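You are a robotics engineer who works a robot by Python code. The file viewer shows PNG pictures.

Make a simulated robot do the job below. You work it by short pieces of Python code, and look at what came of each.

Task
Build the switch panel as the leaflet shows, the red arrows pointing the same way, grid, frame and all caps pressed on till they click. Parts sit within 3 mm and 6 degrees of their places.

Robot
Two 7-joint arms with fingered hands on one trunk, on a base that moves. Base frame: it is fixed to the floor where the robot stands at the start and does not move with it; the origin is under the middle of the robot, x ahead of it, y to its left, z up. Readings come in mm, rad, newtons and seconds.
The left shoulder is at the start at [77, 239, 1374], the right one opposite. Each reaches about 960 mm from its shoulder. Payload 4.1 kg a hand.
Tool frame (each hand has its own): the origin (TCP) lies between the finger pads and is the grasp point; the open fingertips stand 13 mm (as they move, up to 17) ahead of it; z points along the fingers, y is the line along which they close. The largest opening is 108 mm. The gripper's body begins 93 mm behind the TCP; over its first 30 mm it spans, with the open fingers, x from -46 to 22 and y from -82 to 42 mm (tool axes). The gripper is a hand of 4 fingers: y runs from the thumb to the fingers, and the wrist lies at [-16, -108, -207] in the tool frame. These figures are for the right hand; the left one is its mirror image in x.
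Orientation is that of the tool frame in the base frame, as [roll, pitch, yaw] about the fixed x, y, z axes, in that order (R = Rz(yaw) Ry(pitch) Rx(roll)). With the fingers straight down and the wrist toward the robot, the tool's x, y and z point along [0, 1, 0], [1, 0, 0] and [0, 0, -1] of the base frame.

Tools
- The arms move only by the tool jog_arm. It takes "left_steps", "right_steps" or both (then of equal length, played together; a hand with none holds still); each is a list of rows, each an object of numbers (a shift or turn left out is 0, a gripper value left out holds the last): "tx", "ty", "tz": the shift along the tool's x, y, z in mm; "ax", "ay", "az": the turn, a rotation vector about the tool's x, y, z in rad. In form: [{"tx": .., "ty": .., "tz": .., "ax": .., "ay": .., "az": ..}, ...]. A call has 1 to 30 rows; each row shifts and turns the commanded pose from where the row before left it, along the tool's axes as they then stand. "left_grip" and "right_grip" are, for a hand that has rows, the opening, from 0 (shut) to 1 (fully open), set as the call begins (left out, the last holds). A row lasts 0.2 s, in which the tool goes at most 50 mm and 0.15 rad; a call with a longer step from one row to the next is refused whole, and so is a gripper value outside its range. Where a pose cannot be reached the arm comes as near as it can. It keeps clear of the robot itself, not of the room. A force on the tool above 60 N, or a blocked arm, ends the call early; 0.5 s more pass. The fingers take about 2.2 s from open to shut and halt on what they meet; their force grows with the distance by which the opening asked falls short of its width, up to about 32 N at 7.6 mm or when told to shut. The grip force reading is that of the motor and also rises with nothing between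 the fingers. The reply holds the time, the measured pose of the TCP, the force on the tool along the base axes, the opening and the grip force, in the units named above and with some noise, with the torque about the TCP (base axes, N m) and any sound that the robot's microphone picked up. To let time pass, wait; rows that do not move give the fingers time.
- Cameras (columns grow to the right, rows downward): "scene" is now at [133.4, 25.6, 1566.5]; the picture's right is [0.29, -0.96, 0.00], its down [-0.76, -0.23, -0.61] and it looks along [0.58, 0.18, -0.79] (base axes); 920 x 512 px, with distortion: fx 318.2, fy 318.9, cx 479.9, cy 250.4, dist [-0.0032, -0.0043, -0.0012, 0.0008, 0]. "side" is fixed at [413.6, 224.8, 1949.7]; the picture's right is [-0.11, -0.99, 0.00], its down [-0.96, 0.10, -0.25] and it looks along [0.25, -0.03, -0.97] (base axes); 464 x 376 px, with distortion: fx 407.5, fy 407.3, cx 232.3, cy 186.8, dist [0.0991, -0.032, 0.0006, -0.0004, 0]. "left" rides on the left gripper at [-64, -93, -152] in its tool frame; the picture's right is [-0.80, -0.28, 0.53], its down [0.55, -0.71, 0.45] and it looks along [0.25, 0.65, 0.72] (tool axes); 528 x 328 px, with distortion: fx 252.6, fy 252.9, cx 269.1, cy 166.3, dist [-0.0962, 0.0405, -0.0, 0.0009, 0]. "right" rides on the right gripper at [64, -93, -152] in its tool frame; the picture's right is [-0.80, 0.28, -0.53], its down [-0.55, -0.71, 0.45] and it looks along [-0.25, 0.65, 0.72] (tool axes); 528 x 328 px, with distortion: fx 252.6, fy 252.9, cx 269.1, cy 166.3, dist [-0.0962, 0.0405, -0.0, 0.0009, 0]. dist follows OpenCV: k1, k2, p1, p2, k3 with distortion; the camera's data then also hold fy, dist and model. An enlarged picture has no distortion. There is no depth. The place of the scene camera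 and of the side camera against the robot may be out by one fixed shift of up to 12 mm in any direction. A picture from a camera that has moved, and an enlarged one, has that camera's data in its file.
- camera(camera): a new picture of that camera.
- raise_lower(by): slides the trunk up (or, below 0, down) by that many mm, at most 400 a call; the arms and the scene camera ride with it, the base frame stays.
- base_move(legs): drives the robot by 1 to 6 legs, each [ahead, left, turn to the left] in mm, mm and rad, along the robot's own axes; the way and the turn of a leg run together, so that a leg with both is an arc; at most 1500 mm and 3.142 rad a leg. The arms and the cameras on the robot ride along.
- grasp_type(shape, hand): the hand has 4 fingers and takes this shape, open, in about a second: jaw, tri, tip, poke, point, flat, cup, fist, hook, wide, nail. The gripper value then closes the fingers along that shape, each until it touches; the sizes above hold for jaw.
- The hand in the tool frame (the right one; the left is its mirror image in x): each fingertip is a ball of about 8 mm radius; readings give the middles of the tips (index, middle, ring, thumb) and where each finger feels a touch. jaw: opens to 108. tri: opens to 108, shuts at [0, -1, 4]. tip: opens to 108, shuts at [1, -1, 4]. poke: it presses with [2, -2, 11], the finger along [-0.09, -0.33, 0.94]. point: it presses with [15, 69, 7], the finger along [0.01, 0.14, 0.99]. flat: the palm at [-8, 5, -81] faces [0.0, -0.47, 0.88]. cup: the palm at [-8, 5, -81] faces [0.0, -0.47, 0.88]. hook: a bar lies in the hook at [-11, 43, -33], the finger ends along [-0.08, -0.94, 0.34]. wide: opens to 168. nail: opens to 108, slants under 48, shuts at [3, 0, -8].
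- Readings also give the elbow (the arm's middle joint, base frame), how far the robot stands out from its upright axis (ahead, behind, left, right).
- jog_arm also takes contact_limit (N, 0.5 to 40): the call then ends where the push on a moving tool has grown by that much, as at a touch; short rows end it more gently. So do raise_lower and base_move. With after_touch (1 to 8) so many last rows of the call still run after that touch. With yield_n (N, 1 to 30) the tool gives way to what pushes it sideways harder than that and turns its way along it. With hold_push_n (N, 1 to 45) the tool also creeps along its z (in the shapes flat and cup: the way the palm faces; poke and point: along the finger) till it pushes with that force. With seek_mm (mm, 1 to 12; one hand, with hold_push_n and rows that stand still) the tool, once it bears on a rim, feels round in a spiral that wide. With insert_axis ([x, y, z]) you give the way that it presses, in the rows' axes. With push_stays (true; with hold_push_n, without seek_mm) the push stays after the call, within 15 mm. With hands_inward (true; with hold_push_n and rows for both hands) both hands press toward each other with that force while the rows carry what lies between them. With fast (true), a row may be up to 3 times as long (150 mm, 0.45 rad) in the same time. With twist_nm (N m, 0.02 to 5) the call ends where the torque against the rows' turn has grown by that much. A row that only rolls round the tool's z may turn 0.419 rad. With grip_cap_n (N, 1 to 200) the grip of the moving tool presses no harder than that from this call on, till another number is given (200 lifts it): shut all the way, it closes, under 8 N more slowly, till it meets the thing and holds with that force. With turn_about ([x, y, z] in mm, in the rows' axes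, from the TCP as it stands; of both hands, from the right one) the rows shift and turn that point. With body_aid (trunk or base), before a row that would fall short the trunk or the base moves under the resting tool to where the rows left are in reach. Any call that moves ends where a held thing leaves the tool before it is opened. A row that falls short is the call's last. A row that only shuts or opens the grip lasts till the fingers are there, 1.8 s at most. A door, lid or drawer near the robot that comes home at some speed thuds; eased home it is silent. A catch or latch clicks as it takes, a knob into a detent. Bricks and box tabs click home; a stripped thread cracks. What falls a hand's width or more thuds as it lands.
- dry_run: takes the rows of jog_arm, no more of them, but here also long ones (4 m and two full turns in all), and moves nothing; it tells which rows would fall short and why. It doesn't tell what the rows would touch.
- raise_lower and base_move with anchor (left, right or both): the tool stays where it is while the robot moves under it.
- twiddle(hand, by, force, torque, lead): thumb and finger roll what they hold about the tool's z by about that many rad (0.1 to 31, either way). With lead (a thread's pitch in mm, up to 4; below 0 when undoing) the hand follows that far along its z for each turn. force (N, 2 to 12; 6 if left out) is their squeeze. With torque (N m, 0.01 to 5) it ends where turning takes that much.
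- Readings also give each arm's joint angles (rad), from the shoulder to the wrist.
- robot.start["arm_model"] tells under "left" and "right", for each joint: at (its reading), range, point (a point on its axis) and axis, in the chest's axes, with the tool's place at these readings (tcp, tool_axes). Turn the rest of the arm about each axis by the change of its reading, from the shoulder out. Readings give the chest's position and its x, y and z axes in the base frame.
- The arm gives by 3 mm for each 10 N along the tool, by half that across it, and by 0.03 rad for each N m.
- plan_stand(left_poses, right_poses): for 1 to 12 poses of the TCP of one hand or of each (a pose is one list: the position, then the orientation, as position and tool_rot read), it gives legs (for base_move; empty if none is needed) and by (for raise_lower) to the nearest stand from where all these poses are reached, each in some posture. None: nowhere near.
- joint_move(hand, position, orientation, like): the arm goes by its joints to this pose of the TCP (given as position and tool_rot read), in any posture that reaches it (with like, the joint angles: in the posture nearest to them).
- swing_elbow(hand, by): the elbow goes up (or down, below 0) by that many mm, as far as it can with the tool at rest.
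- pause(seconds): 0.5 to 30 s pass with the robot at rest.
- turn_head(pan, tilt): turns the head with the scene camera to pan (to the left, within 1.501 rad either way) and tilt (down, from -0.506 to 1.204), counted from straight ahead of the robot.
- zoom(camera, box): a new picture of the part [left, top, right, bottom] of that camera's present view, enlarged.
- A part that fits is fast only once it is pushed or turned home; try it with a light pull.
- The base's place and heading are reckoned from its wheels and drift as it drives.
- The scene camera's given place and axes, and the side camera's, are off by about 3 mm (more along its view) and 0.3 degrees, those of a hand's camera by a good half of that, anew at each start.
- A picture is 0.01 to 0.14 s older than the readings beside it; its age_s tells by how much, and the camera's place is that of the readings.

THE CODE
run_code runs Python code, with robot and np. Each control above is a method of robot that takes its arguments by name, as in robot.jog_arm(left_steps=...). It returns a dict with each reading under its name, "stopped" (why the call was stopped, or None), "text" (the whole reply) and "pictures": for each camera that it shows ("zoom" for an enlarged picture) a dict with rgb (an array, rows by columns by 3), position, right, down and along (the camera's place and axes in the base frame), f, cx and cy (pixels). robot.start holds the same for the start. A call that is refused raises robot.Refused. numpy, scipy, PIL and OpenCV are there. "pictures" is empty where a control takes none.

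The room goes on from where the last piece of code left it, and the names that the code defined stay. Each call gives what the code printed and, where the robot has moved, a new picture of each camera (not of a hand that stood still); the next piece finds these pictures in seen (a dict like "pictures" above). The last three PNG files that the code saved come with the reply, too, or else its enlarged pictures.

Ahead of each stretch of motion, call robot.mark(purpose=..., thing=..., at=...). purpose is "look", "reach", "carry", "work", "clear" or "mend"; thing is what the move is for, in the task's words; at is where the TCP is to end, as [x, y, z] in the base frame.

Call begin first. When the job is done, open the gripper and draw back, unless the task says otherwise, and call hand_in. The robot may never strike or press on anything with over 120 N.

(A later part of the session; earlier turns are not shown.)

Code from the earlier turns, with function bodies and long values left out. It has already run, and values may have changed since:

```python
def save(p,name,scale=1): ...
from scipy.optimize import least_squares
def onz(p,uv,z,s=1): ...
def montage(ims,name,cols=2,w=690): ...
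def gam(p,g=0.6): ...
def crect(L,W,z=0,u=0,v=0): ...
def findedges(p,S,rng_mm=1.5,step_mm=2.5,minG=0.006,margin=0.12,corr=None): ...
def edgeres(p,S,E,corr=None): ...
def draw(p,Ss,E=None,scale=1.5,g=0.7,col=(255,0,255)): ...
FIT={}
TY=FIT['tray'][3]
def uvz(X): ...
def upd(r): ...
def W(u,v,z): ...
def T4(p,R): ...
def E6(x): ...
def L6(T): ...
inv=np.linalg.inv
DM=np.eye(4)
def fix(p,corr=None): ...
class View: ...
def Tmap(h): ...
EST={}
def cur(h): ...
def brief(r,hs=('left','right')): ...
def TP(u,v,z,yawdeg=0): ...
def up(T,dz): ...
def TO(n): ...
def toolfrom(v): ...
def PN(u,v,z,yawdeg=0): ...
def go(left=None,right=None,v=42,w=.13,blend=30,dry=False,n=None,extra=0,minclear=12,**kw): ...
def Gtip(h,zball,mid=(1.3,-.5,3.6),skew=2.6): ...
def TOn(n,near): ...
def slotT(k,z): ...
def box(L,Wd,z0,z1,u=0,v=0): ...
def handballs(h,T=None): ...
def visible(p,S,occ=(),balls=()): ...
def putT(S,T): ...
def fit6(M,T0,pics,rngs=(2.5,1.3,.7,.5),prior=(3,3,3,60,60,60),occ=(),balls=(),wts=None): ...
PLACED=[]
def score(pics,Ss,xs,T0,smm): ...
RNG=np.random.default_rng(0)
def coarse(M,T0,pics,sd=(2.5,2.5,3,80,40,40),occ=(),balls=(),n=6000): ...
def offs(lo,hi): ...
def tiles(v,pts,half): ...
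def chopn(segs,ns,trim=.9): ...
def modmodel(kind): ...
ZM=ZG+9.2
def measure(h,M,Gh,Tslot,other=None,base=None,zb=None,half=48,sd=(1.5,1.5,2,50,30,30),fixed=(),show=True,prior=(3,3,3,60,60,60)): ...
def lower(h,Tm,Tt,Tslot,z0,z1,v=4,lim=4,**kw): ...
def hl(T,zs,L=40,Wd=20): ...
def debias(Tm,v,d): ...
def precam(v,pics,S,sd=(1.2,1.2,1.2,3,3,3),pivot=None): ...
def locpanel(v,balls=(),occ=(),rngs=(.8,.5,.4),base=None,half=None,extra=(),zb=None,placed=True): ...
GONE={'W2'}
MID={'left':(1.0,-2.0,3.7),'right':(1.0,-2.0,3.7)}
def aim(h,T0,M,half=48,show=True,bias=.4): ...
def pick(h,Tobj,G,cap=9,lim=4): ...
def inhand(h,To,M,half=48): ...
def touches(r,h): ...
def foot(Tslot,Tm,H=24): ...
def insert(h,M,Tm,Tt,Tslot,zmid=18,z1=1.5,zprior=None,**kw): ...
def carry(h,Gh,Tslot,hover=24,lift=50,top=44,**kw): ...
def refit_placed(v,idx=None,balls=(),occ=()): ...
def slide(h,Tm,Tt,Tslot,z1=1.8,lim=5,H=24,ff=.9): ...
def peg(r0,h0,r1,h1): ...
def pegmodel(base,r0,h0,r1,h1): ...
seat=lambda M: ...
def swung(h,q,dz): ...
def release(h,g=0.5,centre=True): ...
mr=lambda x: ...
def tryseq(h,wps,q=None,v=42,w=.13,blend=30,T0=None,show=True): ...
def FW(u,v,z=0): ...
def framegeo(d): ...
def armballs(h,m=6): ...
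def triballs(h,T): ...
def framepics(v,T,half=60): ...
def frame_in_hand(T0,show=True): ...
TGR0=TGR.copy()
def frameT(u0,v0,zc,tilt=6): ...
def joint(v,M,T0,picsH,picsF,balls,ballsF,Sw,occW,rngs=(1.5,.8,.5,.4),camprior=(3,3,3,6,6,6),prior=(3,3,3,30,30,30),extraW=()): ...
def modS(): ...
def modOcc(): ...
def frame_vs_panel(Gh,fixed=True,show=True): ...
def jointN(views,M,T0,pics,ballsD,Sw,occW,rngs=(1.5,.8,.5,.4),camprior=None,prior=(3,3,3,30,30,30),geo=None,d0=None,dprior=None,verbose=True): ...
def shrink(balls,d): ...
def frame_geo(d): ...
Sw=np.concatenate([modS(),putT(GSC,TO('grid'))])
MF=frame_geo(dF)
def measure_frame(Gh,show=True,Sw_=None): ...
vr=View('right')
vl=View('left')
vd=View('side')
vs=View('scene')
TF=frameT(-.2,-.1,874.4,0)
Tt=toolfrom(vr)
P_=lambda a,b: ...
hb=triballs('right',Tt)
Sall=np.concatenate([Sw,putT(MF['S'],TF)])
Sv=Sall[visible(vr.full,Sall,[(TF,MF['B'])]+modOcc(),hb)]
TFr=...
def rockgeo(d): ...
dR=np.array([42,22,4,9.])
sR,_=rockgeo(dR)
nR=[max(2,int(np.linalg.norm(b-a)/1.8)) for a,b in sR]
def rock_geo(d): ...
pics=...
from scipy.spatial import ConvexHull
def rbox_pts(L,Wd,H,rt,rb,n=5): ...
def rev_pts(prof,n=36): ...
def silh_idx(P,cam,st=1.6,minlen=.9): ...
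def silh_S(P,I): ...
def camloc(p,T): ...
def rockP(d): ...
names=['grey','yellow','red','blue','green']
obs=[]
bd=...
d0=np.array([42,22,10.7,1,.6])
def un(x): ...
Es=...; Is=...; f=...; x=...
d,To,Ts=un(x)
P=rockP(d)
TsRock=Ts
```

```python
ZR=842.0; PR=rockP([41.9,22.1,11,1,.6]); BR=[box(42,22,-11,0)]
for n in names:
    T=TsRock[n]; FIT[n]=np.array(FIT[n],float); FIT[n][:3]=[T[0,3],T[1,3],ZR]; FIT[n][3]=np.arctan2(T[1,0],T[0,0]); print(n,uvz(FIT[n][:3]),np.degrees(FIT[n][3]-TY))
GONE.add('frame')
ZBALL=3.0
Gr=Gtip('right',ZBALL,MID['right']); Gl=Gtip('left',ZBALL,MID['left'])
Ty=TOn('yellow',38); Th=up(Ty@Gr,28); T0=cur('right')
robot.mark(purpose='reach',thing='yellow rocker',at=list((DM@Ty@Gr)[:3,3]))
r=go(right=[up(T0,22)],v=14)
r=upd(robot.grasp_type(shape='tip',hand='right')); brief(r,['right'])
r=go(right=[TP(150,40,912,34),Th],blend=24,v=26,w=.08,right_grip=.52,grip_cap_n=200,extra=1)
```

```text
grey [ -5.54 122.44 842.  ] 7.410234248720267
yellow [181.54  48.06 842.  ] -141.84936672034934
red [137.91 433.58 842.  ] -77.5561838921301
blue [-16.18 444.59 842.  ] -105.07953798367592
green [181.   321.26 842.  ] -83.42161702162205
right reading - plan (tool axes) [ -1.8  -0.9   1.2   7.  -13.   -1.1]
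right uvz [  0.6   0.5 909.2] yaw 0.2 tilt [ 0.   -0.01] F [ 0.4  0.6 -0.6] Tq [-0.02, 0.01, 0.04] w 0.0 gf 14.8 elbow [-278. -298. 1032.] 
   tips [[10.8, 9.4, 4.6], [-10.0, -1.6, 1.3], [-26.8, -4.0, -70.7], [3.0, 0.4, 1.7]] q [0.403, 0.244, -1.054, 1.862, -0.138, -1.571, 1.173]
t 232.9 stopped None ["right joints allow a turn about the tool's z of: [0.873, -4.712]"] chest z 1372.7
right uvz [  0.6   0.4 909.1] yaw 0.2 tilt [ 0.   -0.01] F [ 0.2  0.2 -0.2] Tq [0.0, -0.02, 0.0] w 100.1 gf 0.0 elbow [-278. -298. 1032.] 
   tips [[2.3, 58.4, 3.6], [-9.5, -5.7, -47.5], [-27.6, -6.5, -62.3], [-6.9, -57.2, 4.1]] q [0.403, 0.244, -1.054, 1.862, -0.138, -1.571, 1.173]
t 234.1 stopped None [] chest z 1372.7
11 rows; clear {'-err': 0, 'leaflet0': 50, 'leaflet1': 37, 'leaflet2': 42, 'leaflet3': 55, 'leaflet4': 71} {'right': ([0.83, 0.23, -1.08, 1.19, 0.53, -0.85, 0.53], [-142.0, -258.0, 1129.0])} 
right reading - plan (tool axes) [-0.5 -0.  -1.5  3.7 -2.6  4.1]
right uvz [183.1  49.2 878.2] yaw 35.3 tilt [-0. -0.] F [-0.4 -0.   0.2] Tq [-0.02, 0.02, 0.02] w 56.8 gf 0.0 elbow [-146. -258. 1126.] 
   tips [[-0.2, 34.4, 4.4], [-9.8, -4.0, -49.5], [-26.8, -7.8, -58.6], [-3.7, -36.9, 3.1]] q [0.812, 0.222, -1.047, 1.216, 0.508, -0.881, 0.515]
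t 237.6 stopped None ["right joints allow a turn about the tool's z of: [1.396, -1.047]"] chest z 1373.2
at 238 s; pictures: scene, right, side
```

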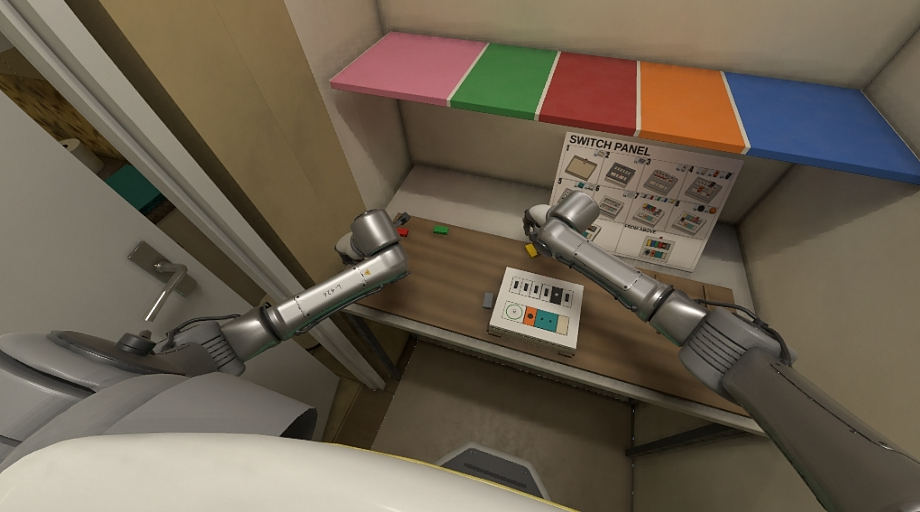

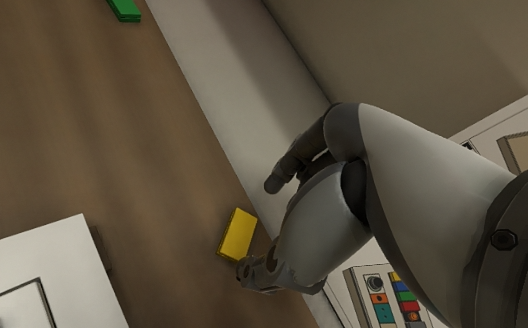

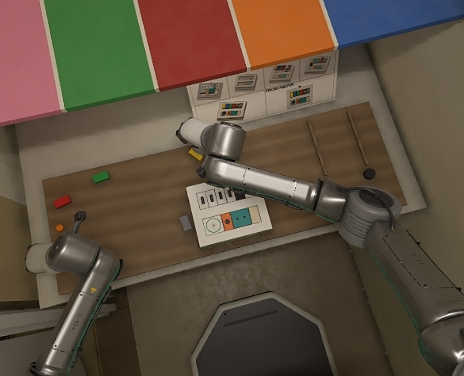

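```python
vs=View('scene'); vd=View('side'); vr=View('right')
TFR=frameT(0.05,0.0,874.05,0)
def topS(M): return M['S'][M['S'][:,:,2].min(1)>-.3]
FS=putT(topS(MF),TFR); FOCC=[(TFR,[box(166,196,-43,-1.0)])]
def fitS(P,T0,pics,balls=(),occ=(),sd=(2,2,1.2,3,3,15),prior=(3,3,3,40,40,40),rngs=(.8,.5,.4),minG=.012,n=3000,extraS=None):
    def model(p,T):
        S=silh_S(P,silh_idx(P,camloc(p,T)))
        if extraS is not None: S=np.concatenate([S,extraS])
        b=balls.get(p['cam'],()) if isinstance(balls,dict) else balls
        return S[visible(p,putT(S,T),occ,b)]
    T=T0
    if sd is not None:
        Ss=[model(p,T0) for p in pics]; sd=np.array(sd,float); xs=RNG.normal(size=(n,6))*sd
        for smm,k in ((.7,.35),(.5,.2),(.3,.1),(.2,.05),(.15,0)):
            sc=score(pics,Ss,xs,T0,smm); sc=sc*(1-.01*((xs/sd)**2).sum(1)); top=xs[np.argsort(-sc)[:60]]
            if k: xs=np.concatenate([top,top[RNG.integers(0,60,n//2)]+RNG.normal(size=(n//2,6))*sd*k])
        x=top[0]
    else: x=np.zeros(6)
    for rg in rngs:
        T=T0@E6(x); Ss=[model(p,T) for p in pics]; Es=[findedges(p,putT(S,T),rg,9,minG=minG) if len(S) else np.zeros((0,4)) for p,S in zip(pics,Ss)]
        def f(x,parts=False):
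            T=T0@E6(x); r_=[edgeres(p,putT(S,T),E) if len(E) else np.zeros(0) for p,S,E in zip(pics,Ss,Es)]
            return r_ if parts else np.concatenate(r_+[x/np.array(prior)*.12])
        # priors stay quadratic: only the edge part is robust
        def g(x):
            r_=f(x); m=len(r_)-6; s_=max(.1,rg/5); r_[:m]=np.sign(r_[:m])*s_*np.sqrt(np.log1p((r_[:m]/s_)**2)); return r_
        x=least_squares(g,x,x_scale=[1,1,1,20,20,20]).x
    T=T0@E6(x); st=[(p['cam'],len(r_),round(float(np.median(np.abs(r_))),2) if len(r_) else None) for p,r_ in zip(pics,f(x,True))]
    return T,st,[draw(p,putT(S,T),E,scale=1.5,g=.55) for p,S,E in zip(pics,Ss,Es)]
def locfixed(v):
    b=armballs('right',4)+armballs('left',4); S=FS[visible(v.full,FS,[],b)]
    pics=tiles(v,[W(u,w,874) for u in(45,-45) for w in(52,-52)],{'scene':100,'side':75}[v.cam]); T0=v.T()
    precam(v,pics,S,sd=(1,1,.3,.5,.5,.5)); o=v.locate([(p,S) for p in pics],rngs=(.8,.5),step=9,prior=(1,1,1,1,1,1)); print(v.cam,L6(inv(T0)@v.T()).round(1),o[1:]); return b
bs=locfixed(vs); locfixed(vd)
def stubP(L=20,Wd=8,h=4,c=1): return np.array([[sx*l/2,sy*w/2,z] for l,w,z in((L,Wd,0),(L,Wd,h-c),(L-2*c,Wd-2*c,h)) for sx in(-1,1) for sy in(-1,1)],float)
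PS=stubP(); STUB={}; ims=[]
for i,k in enumerate([1,2,3,4,6]):
    T0=PLACED[i][0]; T,st,im=fitS(PS,T0,[vs.z(T0[:3,3],50),vd.z(T0[:3,3],50)],balls=bs,sd=(.7,.7,.01,.1,.1,8),prior=(2,2,.01,.1,.1,20),minG=.03)
    print(k,L6(inv(slotT(k,ZM))@T).round(2),'was',L6(inv(slotT(k,ZM))@T0)[[0,1,5]].round(2),st); STUB[k]=T
    if k in(1,6): ims+=im
Tt=toolfrom(vr); T,st,im=fitS(PR,Ty,[vr.z(Ty[:3,3]-[0,0,5],42)],balls=handballs('right',Tt),prior=(3,3,3,2,2,30)); print('yellow',L6(inv(Ty)@T).round(2),st,'cam-reading',L6(inv(Tmap('right'))@Tt))
montage(ims+im+[gam(vs.z(W(0,0,870),150),.7)],'a.png',3,530)
```

```text
scene [-1.   0.1 -1.  -0.2  0.4 -1.6] (596, 0.06, 0.96)
side [-0.4 -0.3 -0.9  0.  -0.1 -1.8] (376, 0.05, 1.0)
1 [-0.01  0.14  0.01 -0.09  0.03 -2.83] was [  0.3    0.01 -12.06] [('scene', 34, 0.09), ('side', 34, 0.05)]
2 [-0.08  0.42 -0.01 -0.08  0.05  1.47] was [-0.13  0.43  0.03] [('scene', 32, 0.05), ('side', 34, 0.04)]
3 [ 1.13  0.43 -0.01  0.01  0.05 -2.26] was [ 0.15  0.35 -7.88] [('scene', 34, 0.04), ('side', 17, 0.05)]
4 [ 0.27  0.05 -0.    0.02  0.02 -0.88] was [-0.17  0.18 -0.09] [('scene', 34, 0.08), ('side', 9, 0.27)]
6 [ 0.45 -0.24 -0.   -0.02  0.03  0.48] was [ 0.58 -0.22 -1.37] [('scene', 28, 0.09), ('side', 0, None)]
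yellow [ 0.99  0.1   0.64  0.52  1.05 -0.53] [('right', 70, 0.08)] cam-reading [ 0.81  1.04  0.69  1.67  1.77 -1.47]
at 238 s; pictures: a.png
```

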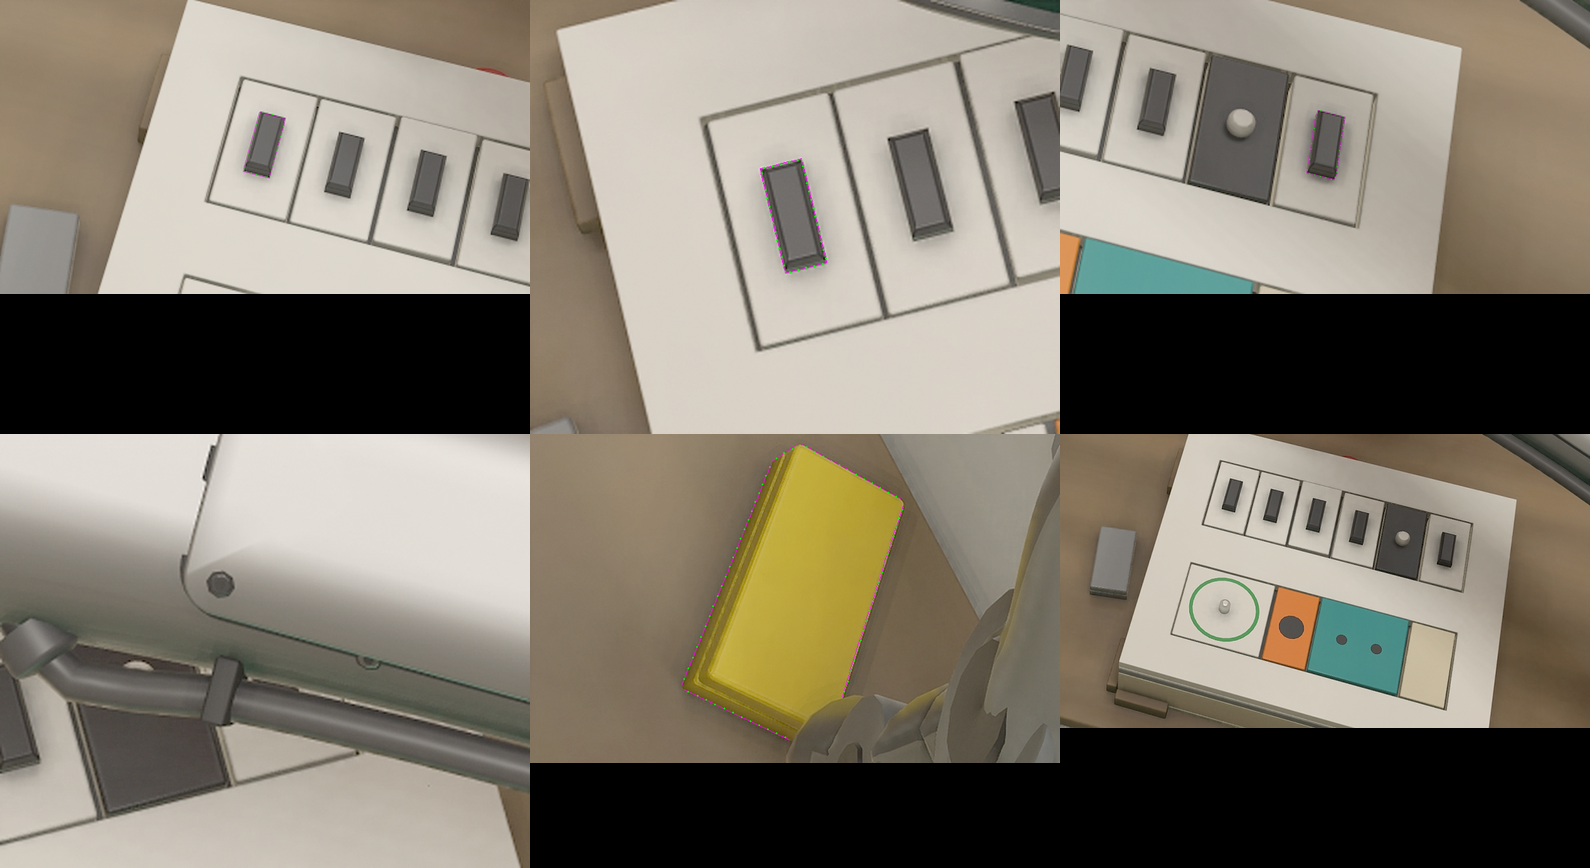

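```python
X=W(36,12.5,874.5)
montage([gam(vs.z(X,45),.8),gam(vd.z(W(36,25,874.5),50),.8)],'a.png',2,800)
T0=PLACED[2][0]
for k,i in ((2,1),(3,2),(4,3)):
    T0=PLACED[i][0]; Mt=dict(S=topS(PLACED[i][1]),B=PLACED[i][1]['B'])
    T,st,im=fit6(Mt,STUB[k],[vs.z(T0[:3,3],50),vd.z(T0[:3,3],50)],rngs=(.7,.5,.4),prior=(2,2,2,30,30,20),balls=bs); print(k,L6(inv(slotT(k,ZM))@T).round(2),st)
    T,st,im=fitS(PS,STUB[k],[vs.z(T0[:3,3],50),vd.z(T0[:3,3],50)],balls=bs,sd=None,prior=(2,2,2,.1,.1,20),minG=.03); print(k,L6(inv(slotT(k,ZM))@T).round(2),st)
```

```text
2 [-0.11  0.42 -0.16 -1.14 -4.68  2.45] [('scene', 121, 0.04), ('side', 98, 0.05)]
2 [-0.34  0.42  0.94 -0.07  0.05  2.8 ] [('scene', 34, 0.06), ('side', 34, 0.05)]
3 [  0.83   0.46   0.24  -5.21 -20.87   1.6 ] [('scene', 121, 0.04), ('side', 60, 0.05)]
3 [ 0.67  0.45  0.86  0.01  0.05 -1.49] [('scene', 34, 0.05), ('side', 17, 0.0)]
4 [ 0.04  0.05 -0.29 -8.6  -6.28  3.08] [('scene', 111, 0.08), ('side', 38, 0.05)]
4 [-0.23  0.1   0.94  0.02  0.02 -1.78] [('scene', 34, 0.08), ('side', 10, 0.0)]
at 238 s; pictures: a.png
```

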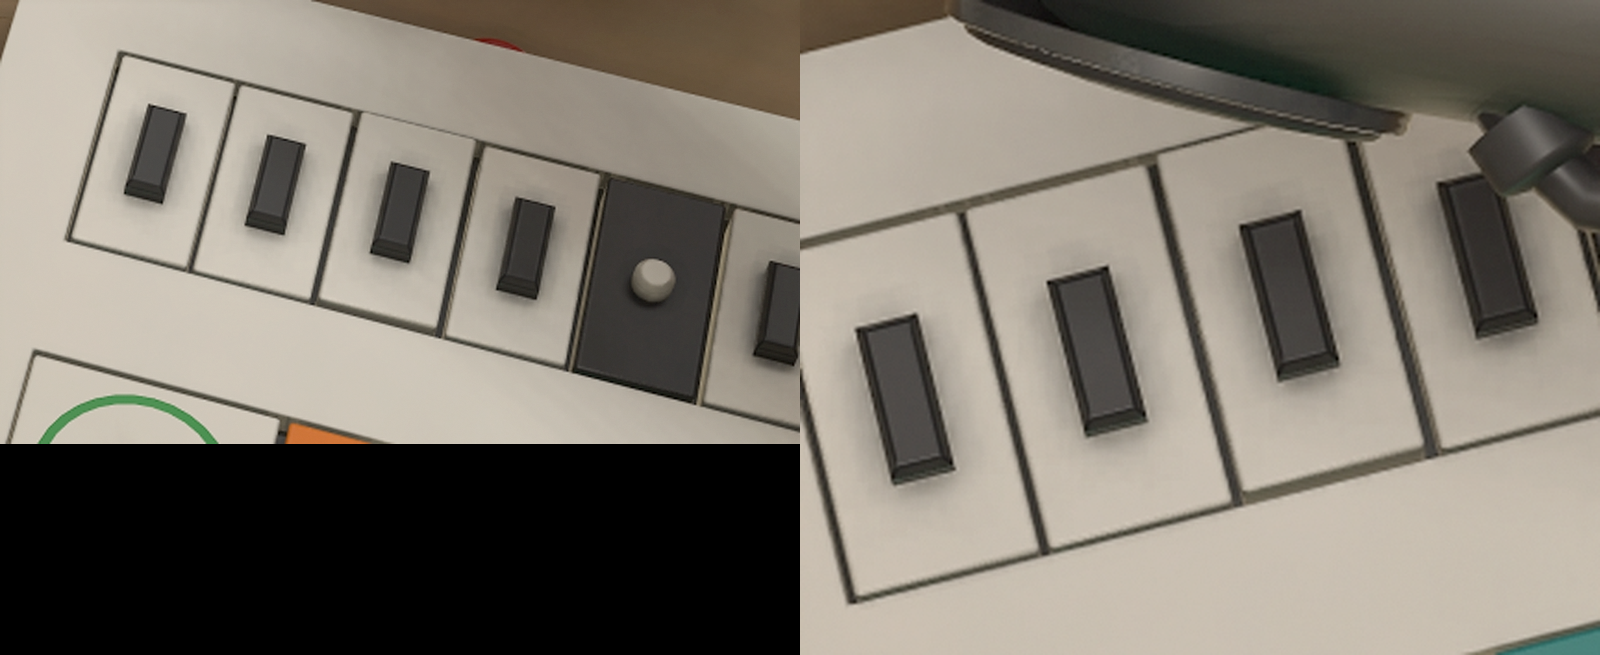

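```python
PS=stubP(20,8,5,1.3)
for i,k in enumerate([1,2,3,4,6]):
    T,st,im=fitS(PS,STUB[k],[vs.z(STUB[k][:3,3],50),vd.z(STUB[k][:3,3],50)],balls=bs,sd=None,prior=(2,2,.01,.1,.1,20),minG=.03); STUB[k]=T; PLACED[i]=(T,PLACED[i][1]); print(k,L6(inv(slotT(k,ZM))@T).round(2),st)
def aimS(h,T0,P,half=42,zw=.6,extraS=None,sd=(2,2,1.2,3,3,15)):
    v=View(h); Tt=toolfrom(v); T,st,im=fitS(P,T0,[v.z(T0[:3,3]-[0,0,5],half)],balls=handballs(h,Tt),sd=sd,prior=(3,3,zw,2,2,30),extraS=extraS)
    e=L6(inv(T0)@T); print('seen - map',e.round(2),st,'cam-reading',L6(inv(Tmap(h))@Tt).round(1)); EST[h]=Tt; save(im[0],'b.png'); e[3:5]=0; return T0@E6(e)
def inhandS(h,To,P,half=42,sd=(1.5,1.5,1,20,20,20),prior=(3,3,.8,25,25,40),extraS=None):
    v=View(h); Tt=toolfrom(v); T,st,im=fitS(P,To,[v.z(To[:3,3]-[0,0,5],half)],balls=handballs(h,Tt),sd=sd,prior=prior,extraS=extraS)
    print('moved by the grip',L6(inv(To)@T).round(1),'part in tool',(inv(Tt)@T)[:3,3],st); save(im[0],'b.png'); EST[h]=Tt; return inv(T)@Tt
To=aimS('right',Ty,PR)
r=pick('right',To,Gr,cap=11); print(touches(r,'right'))
Gh=inhandS('right',To,PR)
```

```text
1 [-0.05  0.13  0.01 -0.09  0.03 -2.78] [('scene', 34, 0.09), ('side', 34, 0.08)]
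2 [-0.09  0.42 -0.01 -0.07  0.05  3.25] [('scene', 34, 0.04), ('side', 34, 0.05)]
3 [ 0.88  0.43 -0.01  0.01  0.05 -1.81] [('scene', 34, 0.04), ('side', 17, 0.05)]
4 [-0.    0.05 -0.    0.02  0.02  0.19] [('scene', 34, 0.09), ('side', 10, 0.05)]
6 [ 0.23 -0.14 -0.   -0.02  0.03 -1.29] [('scene', 26, 0.08), ('side', 0, None)]
seen - map [ 1.06  0.05  0.47  0.46  0.79 -0.27] [('right', 70, 0.08)] cam-reading [ 0.8  1.   0.7  1.7  1.8 -1.5]
right reading - plan (tool axes) [ 0.7 -1.3  2.3  0.7  1.4 -2.2]
right uvz [182.1  50.2 846.9] yaw 35.7 tilt [-0.  0.] F [0.5 0.  0.5] Tq [0.0, 0.01, -0.02] w 56.8 gf 0.1 elbow [-151. -248. 1118.] 
   tips [[-0.2, 34.4, 4.4], [-9.8, -4.0, -49.5], [-26.8, -7.8, -58.6], [-3.7, -36.9, 3.1]] q [0.792, 0.19, -1.059, 1.127, 0.499, -0.801, 0.49]
t 240.1 stopped None ["right joints allow a turn about the tool's z of: [1.222, -0.873]"] chest z 1373.2
right uvz [182.6  49.5 849. ] yaw 35.7 tilt [-0.  0.] F [-0.  -0.1  1.8] Tq [-0.02, 0.07, 0.0] w 35.1 gf 10.7 elbow [-151. -248. 1118.] 
   tips [[-0.6, 23.4, 3.8], [-8.2, -3.8, -55.9], [-26.7, -7.7, -63.9], [-1.6, -29.2, 2.2]] q [0.794, 0.188, -1.058, 1.126, 0.503, -0.801, 0.49]
t 241.8 stopped None ['left_mean force: [0.01, -0.05, -0.02]', 'right_mean force: [-0.16, -0.04, 0.36]', 'right_touch: [[-0.1, 18.1, 4.2], -, -, [-1.4, -22.7, 5.4]]', "right joints allow a turn about the tool's z of: [1.222, -0.873]"] chest z 1373.2
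[[-0.1, 18.1, 4.2], None, None, [-1.4, -22.7, 5.4]]
moved by the grip [ -0.4   0.2   0.2  -7.5 -10.3  -6.8] part in tool [-0.66 -1.56  5.28] [('right', 42, 0.01)]
at 242 s; pictures: scene, right, side, b.png
```

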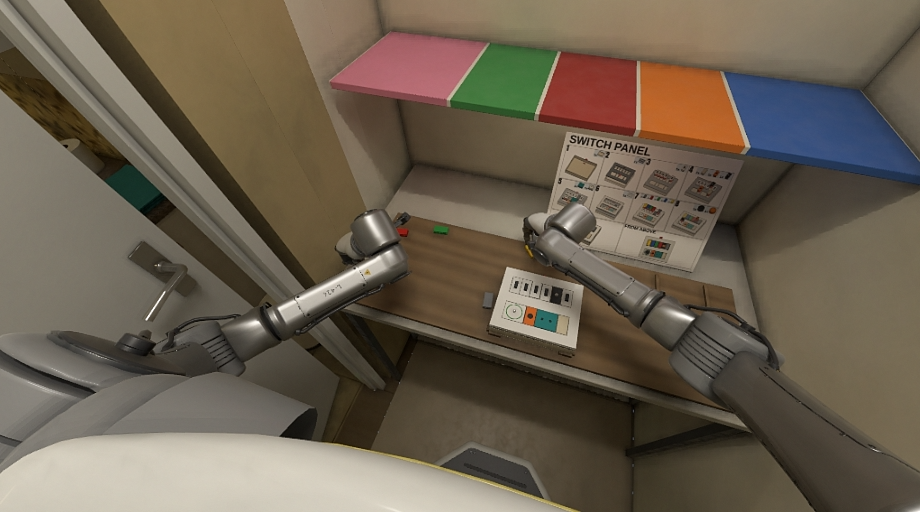

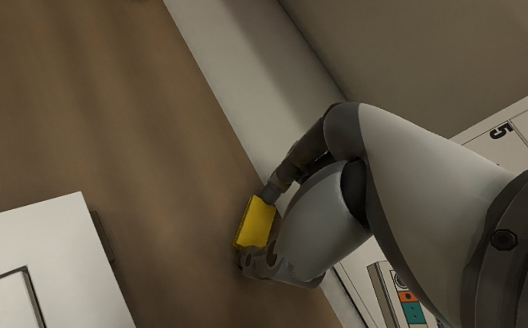

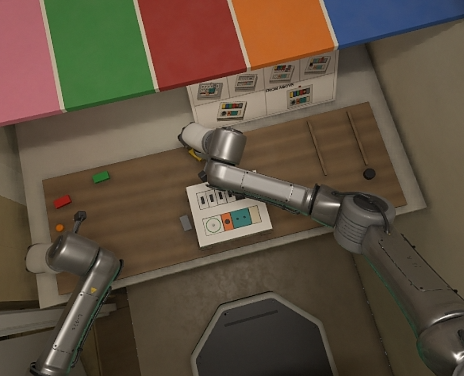

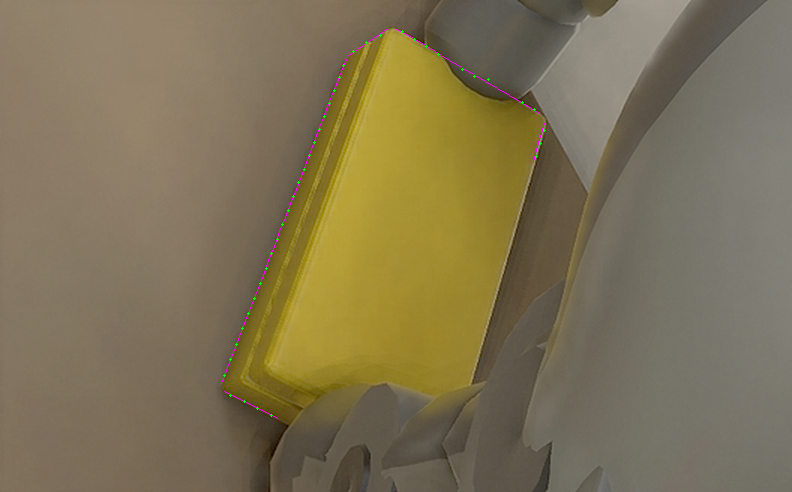

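```python
def tipballs(h,T):
    b=handballs(h,T); return b[:6]+shrink(b[6:7],3)+shrink(b[7:10],8)
CAPS=[]   # (T,P,B) of caps that are on
def panelS():
    S=[FS]
    for i,(T,M) in enumerate(PLACED):
        s=M['S']; z=s[:,:,2]
        S.append(putT(s[(z.min(1)>-.3)&(z.max(1)<.3)],T))
    return np.concatenate(S)
def capocc(): return [(T,B) for T,P,B in CAPS]
def locP(v,balls,occ=(),half=62,rngs=(.7,.5,.4)):
    cp=fix(v.full)['position']; S=[panelS()]
    for k,T in STUB.items():
        if k in(1,2,3,4,6): S.append(putT(silh_S(PS,silh_idx(PS,(inv(T)@np.append(cp,1))[:3])),T))
    S=np.concatenate(S); S=S[visible(v.full,S,list(occ)+capocc(),balls)]
    pics=tiles(v,[W(u,w,ZM) for u in(45,-40) for w in(55,-48)],half); T0=v.T()
    precam(v,pics,S,sd=(1.5,1.5,1.5,3,3,3)); o=v.locate([(p,S) for p in pics],rngs=rngs,step=9); print(v.cam,'located',L6(inv(T0)@v.T()).round(1),o[1:]); return pics,S
def capT(k,H): return STUB[k]@T4([0,0,H],np.eye(3))
def measureS(h,P,B,Gh,Tslot,half=42,zw=1.0,show=True,extraS=None,H=11,sd=(1,1,1,25,20,20),rw=(30,30,40)):
    v=View(h); Tt=toolfrom(v); T0=Tt@inv(Gh); pics,S=locP(v,handballs(h,Tt),[(T0,[(a-1,b+1) for a,b in B])]); Tt=toolfrom(v); T0=Tt@inv(Gh)
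    T,st,im=fitS(P,T0,[v.z(T0[:3,3]-[0,0,5],half)],balls=tipballs(h,Tt),occ=capocc(),sd=sd,prior=(2,2,zw)+tuple(rw),extraS=extraS)
    print('part vs place',L6(inv(Tslot)@T).round(2),'foot',foot(Tslot,T,H).round(2),st,'part in tool',(inv(Tt)@T)[:3,3],'cam-reading',L6(inv(Tmap(h))@Tt).round(1))
    if show: montage([im[0],draw(pics[0],S,scale=1.5,g=.6)],'a.png',2,800)
    return T,Tt,v
Gh=inhandS('right',To,PR,prior=(3,3,.8,3,3,40)) 
v=View('right'); Tt=toolfrom(v); T,st,im=fitS(PR,To,[v.z(To[:3,3]-[0,0,5],42)],balls=tipballs('right',Tt),sd=(1.5,1.5,1,3,3,20),prior=(3,3,2,5,5,40)); print(L6(inv(To)@T).round(2),(inv(Tt)@T)[:3,3],st); Gh=inv(T)@Tt; EST['right']=Tt
Ts=capT(1,11); GONE.add('yellow')
robot.mark(purpose='carry',thing='yellow rocker',at=list((DM@Ts@Gh)[:3,3]))
r=carry('right',Gh,Ts,hover=12,lift=62,top=26,v=34,w=.1); print(touches(r,'right'))
Tm,Tt,v=measureS('right',PR,BR,Gh,Ts)
```

```text
moved by the grip [-0.6  0.3  0.8 -0.6 -0.7 -9.1] part in tool [-0.53 -1.77  4.75] [('right', 43, 0.04)]
[ -0.88   0.53   1.37  -0.03   0.31 -10.7 ] [-0.35 -2.07  4.13] [('right', 55, 0.04)]
11 rows; clear {'-err': 0, 'shelf': 71, 'leaflet0': 35, 'leaflet1': 30, 'leaflet2': 42, 'leaflet3': 53, 'leaflet4': 70} {'right': ([0.52, 0.1, -1.06, 1.61, -0.11, -1.53, 1.25], [-239.0, -236.0, 1047.0])} 
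right uvz [169.   51.2 909.2] yaw 31.9 tilt [0. 0.] F [ 0.4  0.1 -0.1] Tq [0.05, 0.0, 0.0] w 14.6 gf 0.0 elbow [-153. -272. 1122.] 
   tips [[0.6, 13.0, 4.2], [-9.3, -3.9, -51.4], [-26.9, -8.0, -59.1], [0.9, -16.8, 3.0]] q [0.791, 0.251, -1.021, 1.367, 0.433, -1.005, 0.628]
t 243.2 stopped stopped in row 5 (right hand): the held thing left the tool; the commanded pose is now the measured one ["right joints allow a turn about the tool's z of: [1.571, -1.222]", 'stopped in row 5 (right hand): the held thing left the tool; the commanded pose is now the measured one'] chest z 1372.1
None
numpy/_core/fromnumeric.py:3860: RuntimeWarning: Mean of empty slice.
  return _methods._mean(a, axis=axis, dtype=dtype,
numpy/_core/_methods.py:144: RuntimeWarning: invalid value encountered in scalar divide
  ret = ret.dtype.type(ret / rcount)
right located [ 3.4  0.6  1.3 -0.8 -5.3  8.1] (0, nan, nan)
part vs place [131.93 -13.77  21.26   9.25  -4.13 585.44] foot [131.95 -13.66  10.26] [('right', 0, None)] part in tool [-0.35 -2.07  4.13] cam-reading [-1.3 -0.3 -1.7 -2.4 10.6  6.8]
Traceback (most recent call last):
  File "code128", line 31, in <module>
    Tm,Tt,v=measureS('right',PR,BR,Gh,Ts)
            ~~~~~~~~^^^^^^^^^^^^^^^^^^^^^
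  File "code128", line 24, in measureS
    if show: montage([im[0],draw(pics[0],S,scale=1.5,g=.6)],'a.png',2,800)
                                 ~~~~^^^
IndexError: list index out of range
at 244 s; pictures: scene, right, side, b.png
```

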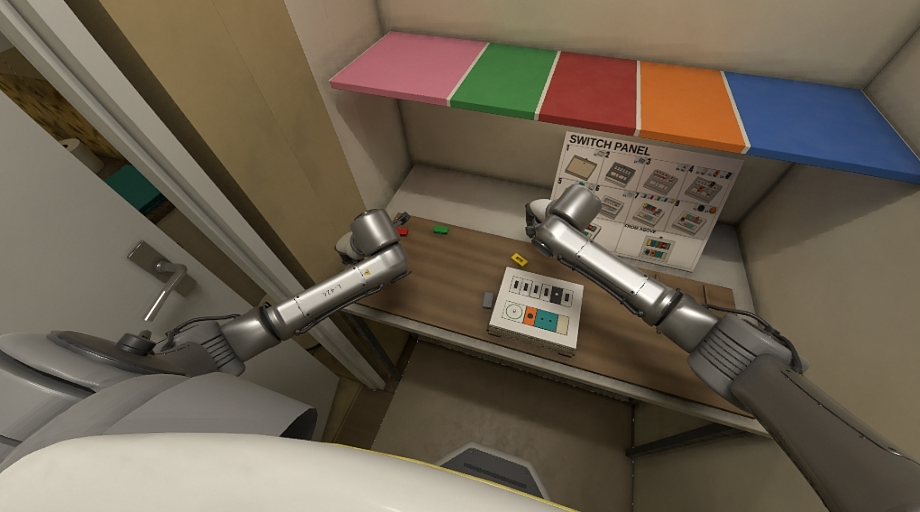

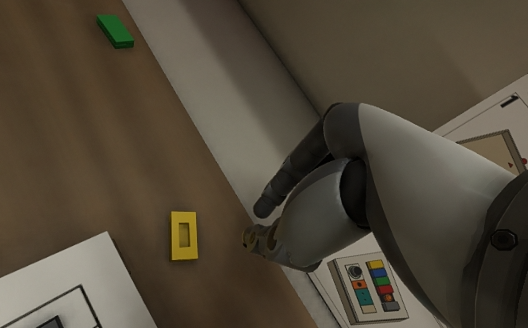

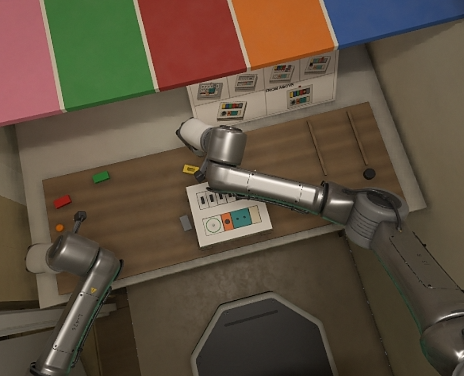

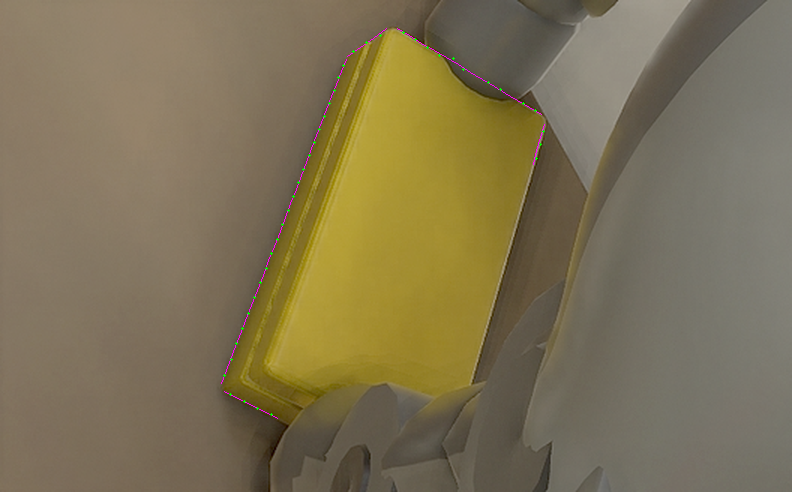

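```python
GONE.discard('yellow'); r=upd(robot.pause(seconds=.5)); brief(r,['right']); EST.pop('right',None)
vr=View('right'); vs=View('scene'); vd=View('side')
X=onz(fix(vr.full),[184,235],842); print(uvz(X)); a=onz(fix(vr.full),[183,212],842); b=onz(fix(vr.full),[185,260],842); d=uvz(a)-uvz(b); yw=np.degrees(np.arctan2(d[1],d[0])); print(yw)
PU=PR*[1,1,-1]-[0,0,11]   # upside down, origin on the upper (socket) face
T0=PN(*uvz(X)[:2],842,yw); bs=locfixed(vs); locfixed(vd)
T,st,im=fitS(PU,T0,[vs.z(X,50),vd.z(X,50)],balls=[],occ=FOCC,sd=(3,3,.01,.1,.1,60),prior=(5,5,.01,.1,.1,100)); TU=T; print(uvz(T[:3,3]),np.degrees(np.arctan2(T[1,0],T[0,0])-TY),st)
T2,st,im2=fitS(PU,T,[vr.z(X-[0,0,5],40)],sd=(2,2,1,2,2,15),prior=(3,3,1,3,3,30)); print(L6(inv(T)@T2),st)
montage(im+im2+[draw(vr.z(X-[0,0,2],22),putT(np.array(crect(21,9,0),float),T2),scale=1.5,g=.55)],'a.png',2,750)
```

```text
right uvz [168.5  50.2 910.1] yaw 31.8 tilt [0.   0.01] F [ 0.5 -0.7  0.5] Tq [-0.02, 0.0, 0.0] w 0.0 gf 7.1 elbow [-149. -273. 1123.] 
   tips [[1.3, 6.3, 5.3], [-9.3, -3.9, -51.4], [-26.9, -8.0, -59.1], [0.9, -8.6, 3.8]] q [0.789, 0.251, -1.021, 1.368, 0.431, -1.005, 0.628]
t 244.1 stopped None ['left_mean force: [-0.04, 0.19, -0.06]', 'right_mean force: [-0.31, 0.32, -0.01]'] chest z 1371.7
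[138.96  74.3  842.  ]
62.94877346444159
scene [-0.2  0.2 -1.   0.1 -0.4 -0.9] (593, 0.05, 0.96)
side [-0.2 -0.3 -0.8 -0.  -0.3 -1.8] (326, 0.05, 1.0)
[138.4   74.29 842.  ] 62.22740018682043 [('scene', 77, 0.06), ('side', 62, 0.06)]
[ 0.71 -1.   -0.85  2.33  0.51 -0.32] [('right', 78, 0.08)]
at 244 s; pictures: scene, right, side, a.png
```

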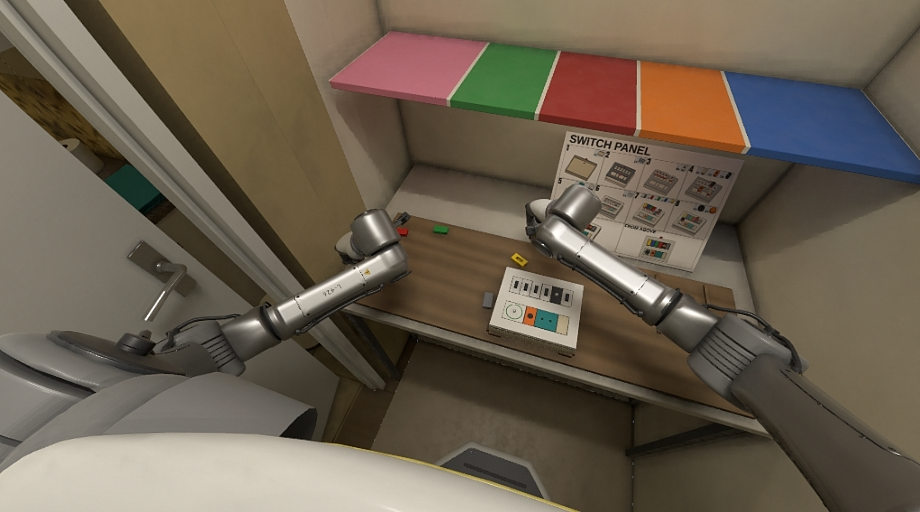

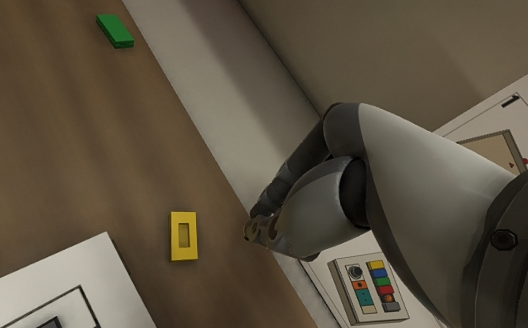

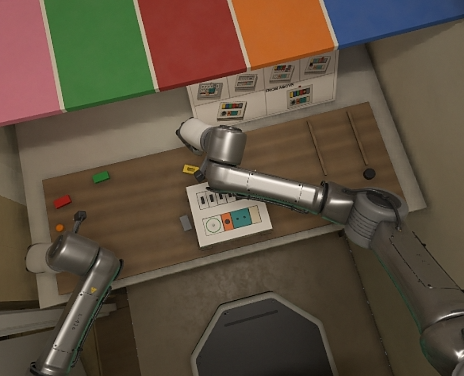

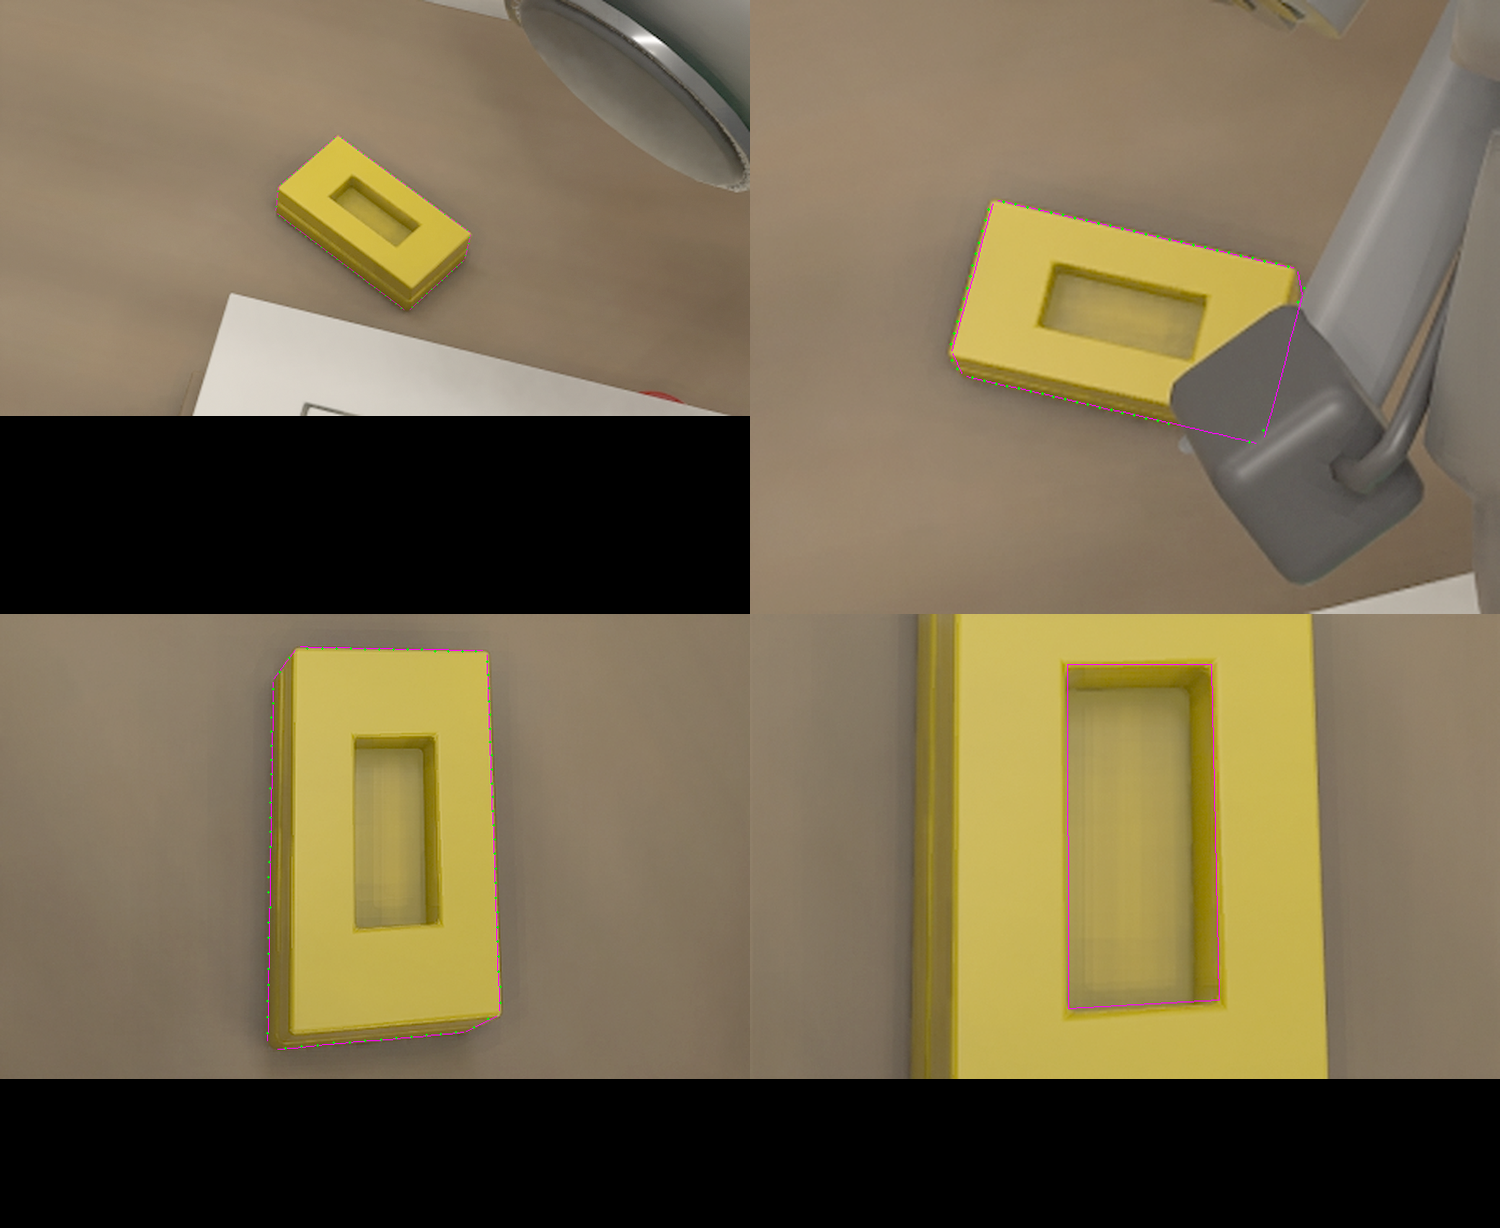

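```python
FIT['yellowU']=np.array([*TU[:3,3],np.arctan2(TU[1,0],TU[0,0])])
vl=View('left')
ims=[gam(vr.box([230,95,370,255]),.5),gam(vl.box([160,90,310,290]),.5),gam(vs.z(cur('left')[:3,3]+[0,0,40],130),.6),gam(vd.z(cur('left')[:3,3]+[0,0,40],130),.6),gam(vs.z(cur('right')[:3,3]+[0,0,40],130),.6),gam(vd.z(cur('right')[:3,3]+[0,0,40],130),.6)]
montage(ims[:2],'a.png',2,800); montage(ims[2:],'b.png',2,700)
print(robot.start.get('text','')[:200])
```

```text
time_s: 0.0
left_position: [580.0, 345.5, 1096.5]
left_tool_rot: [-3.142, 0.003, 1.572]
left_wrist_force: [1.0, 0.3, -0.2]
left_ft_torque: [0.0, 0.03, 0.0]
left_gripper_width: 107.5
left_gripper_force
at 244 s; pictures: a.png, b.png
```

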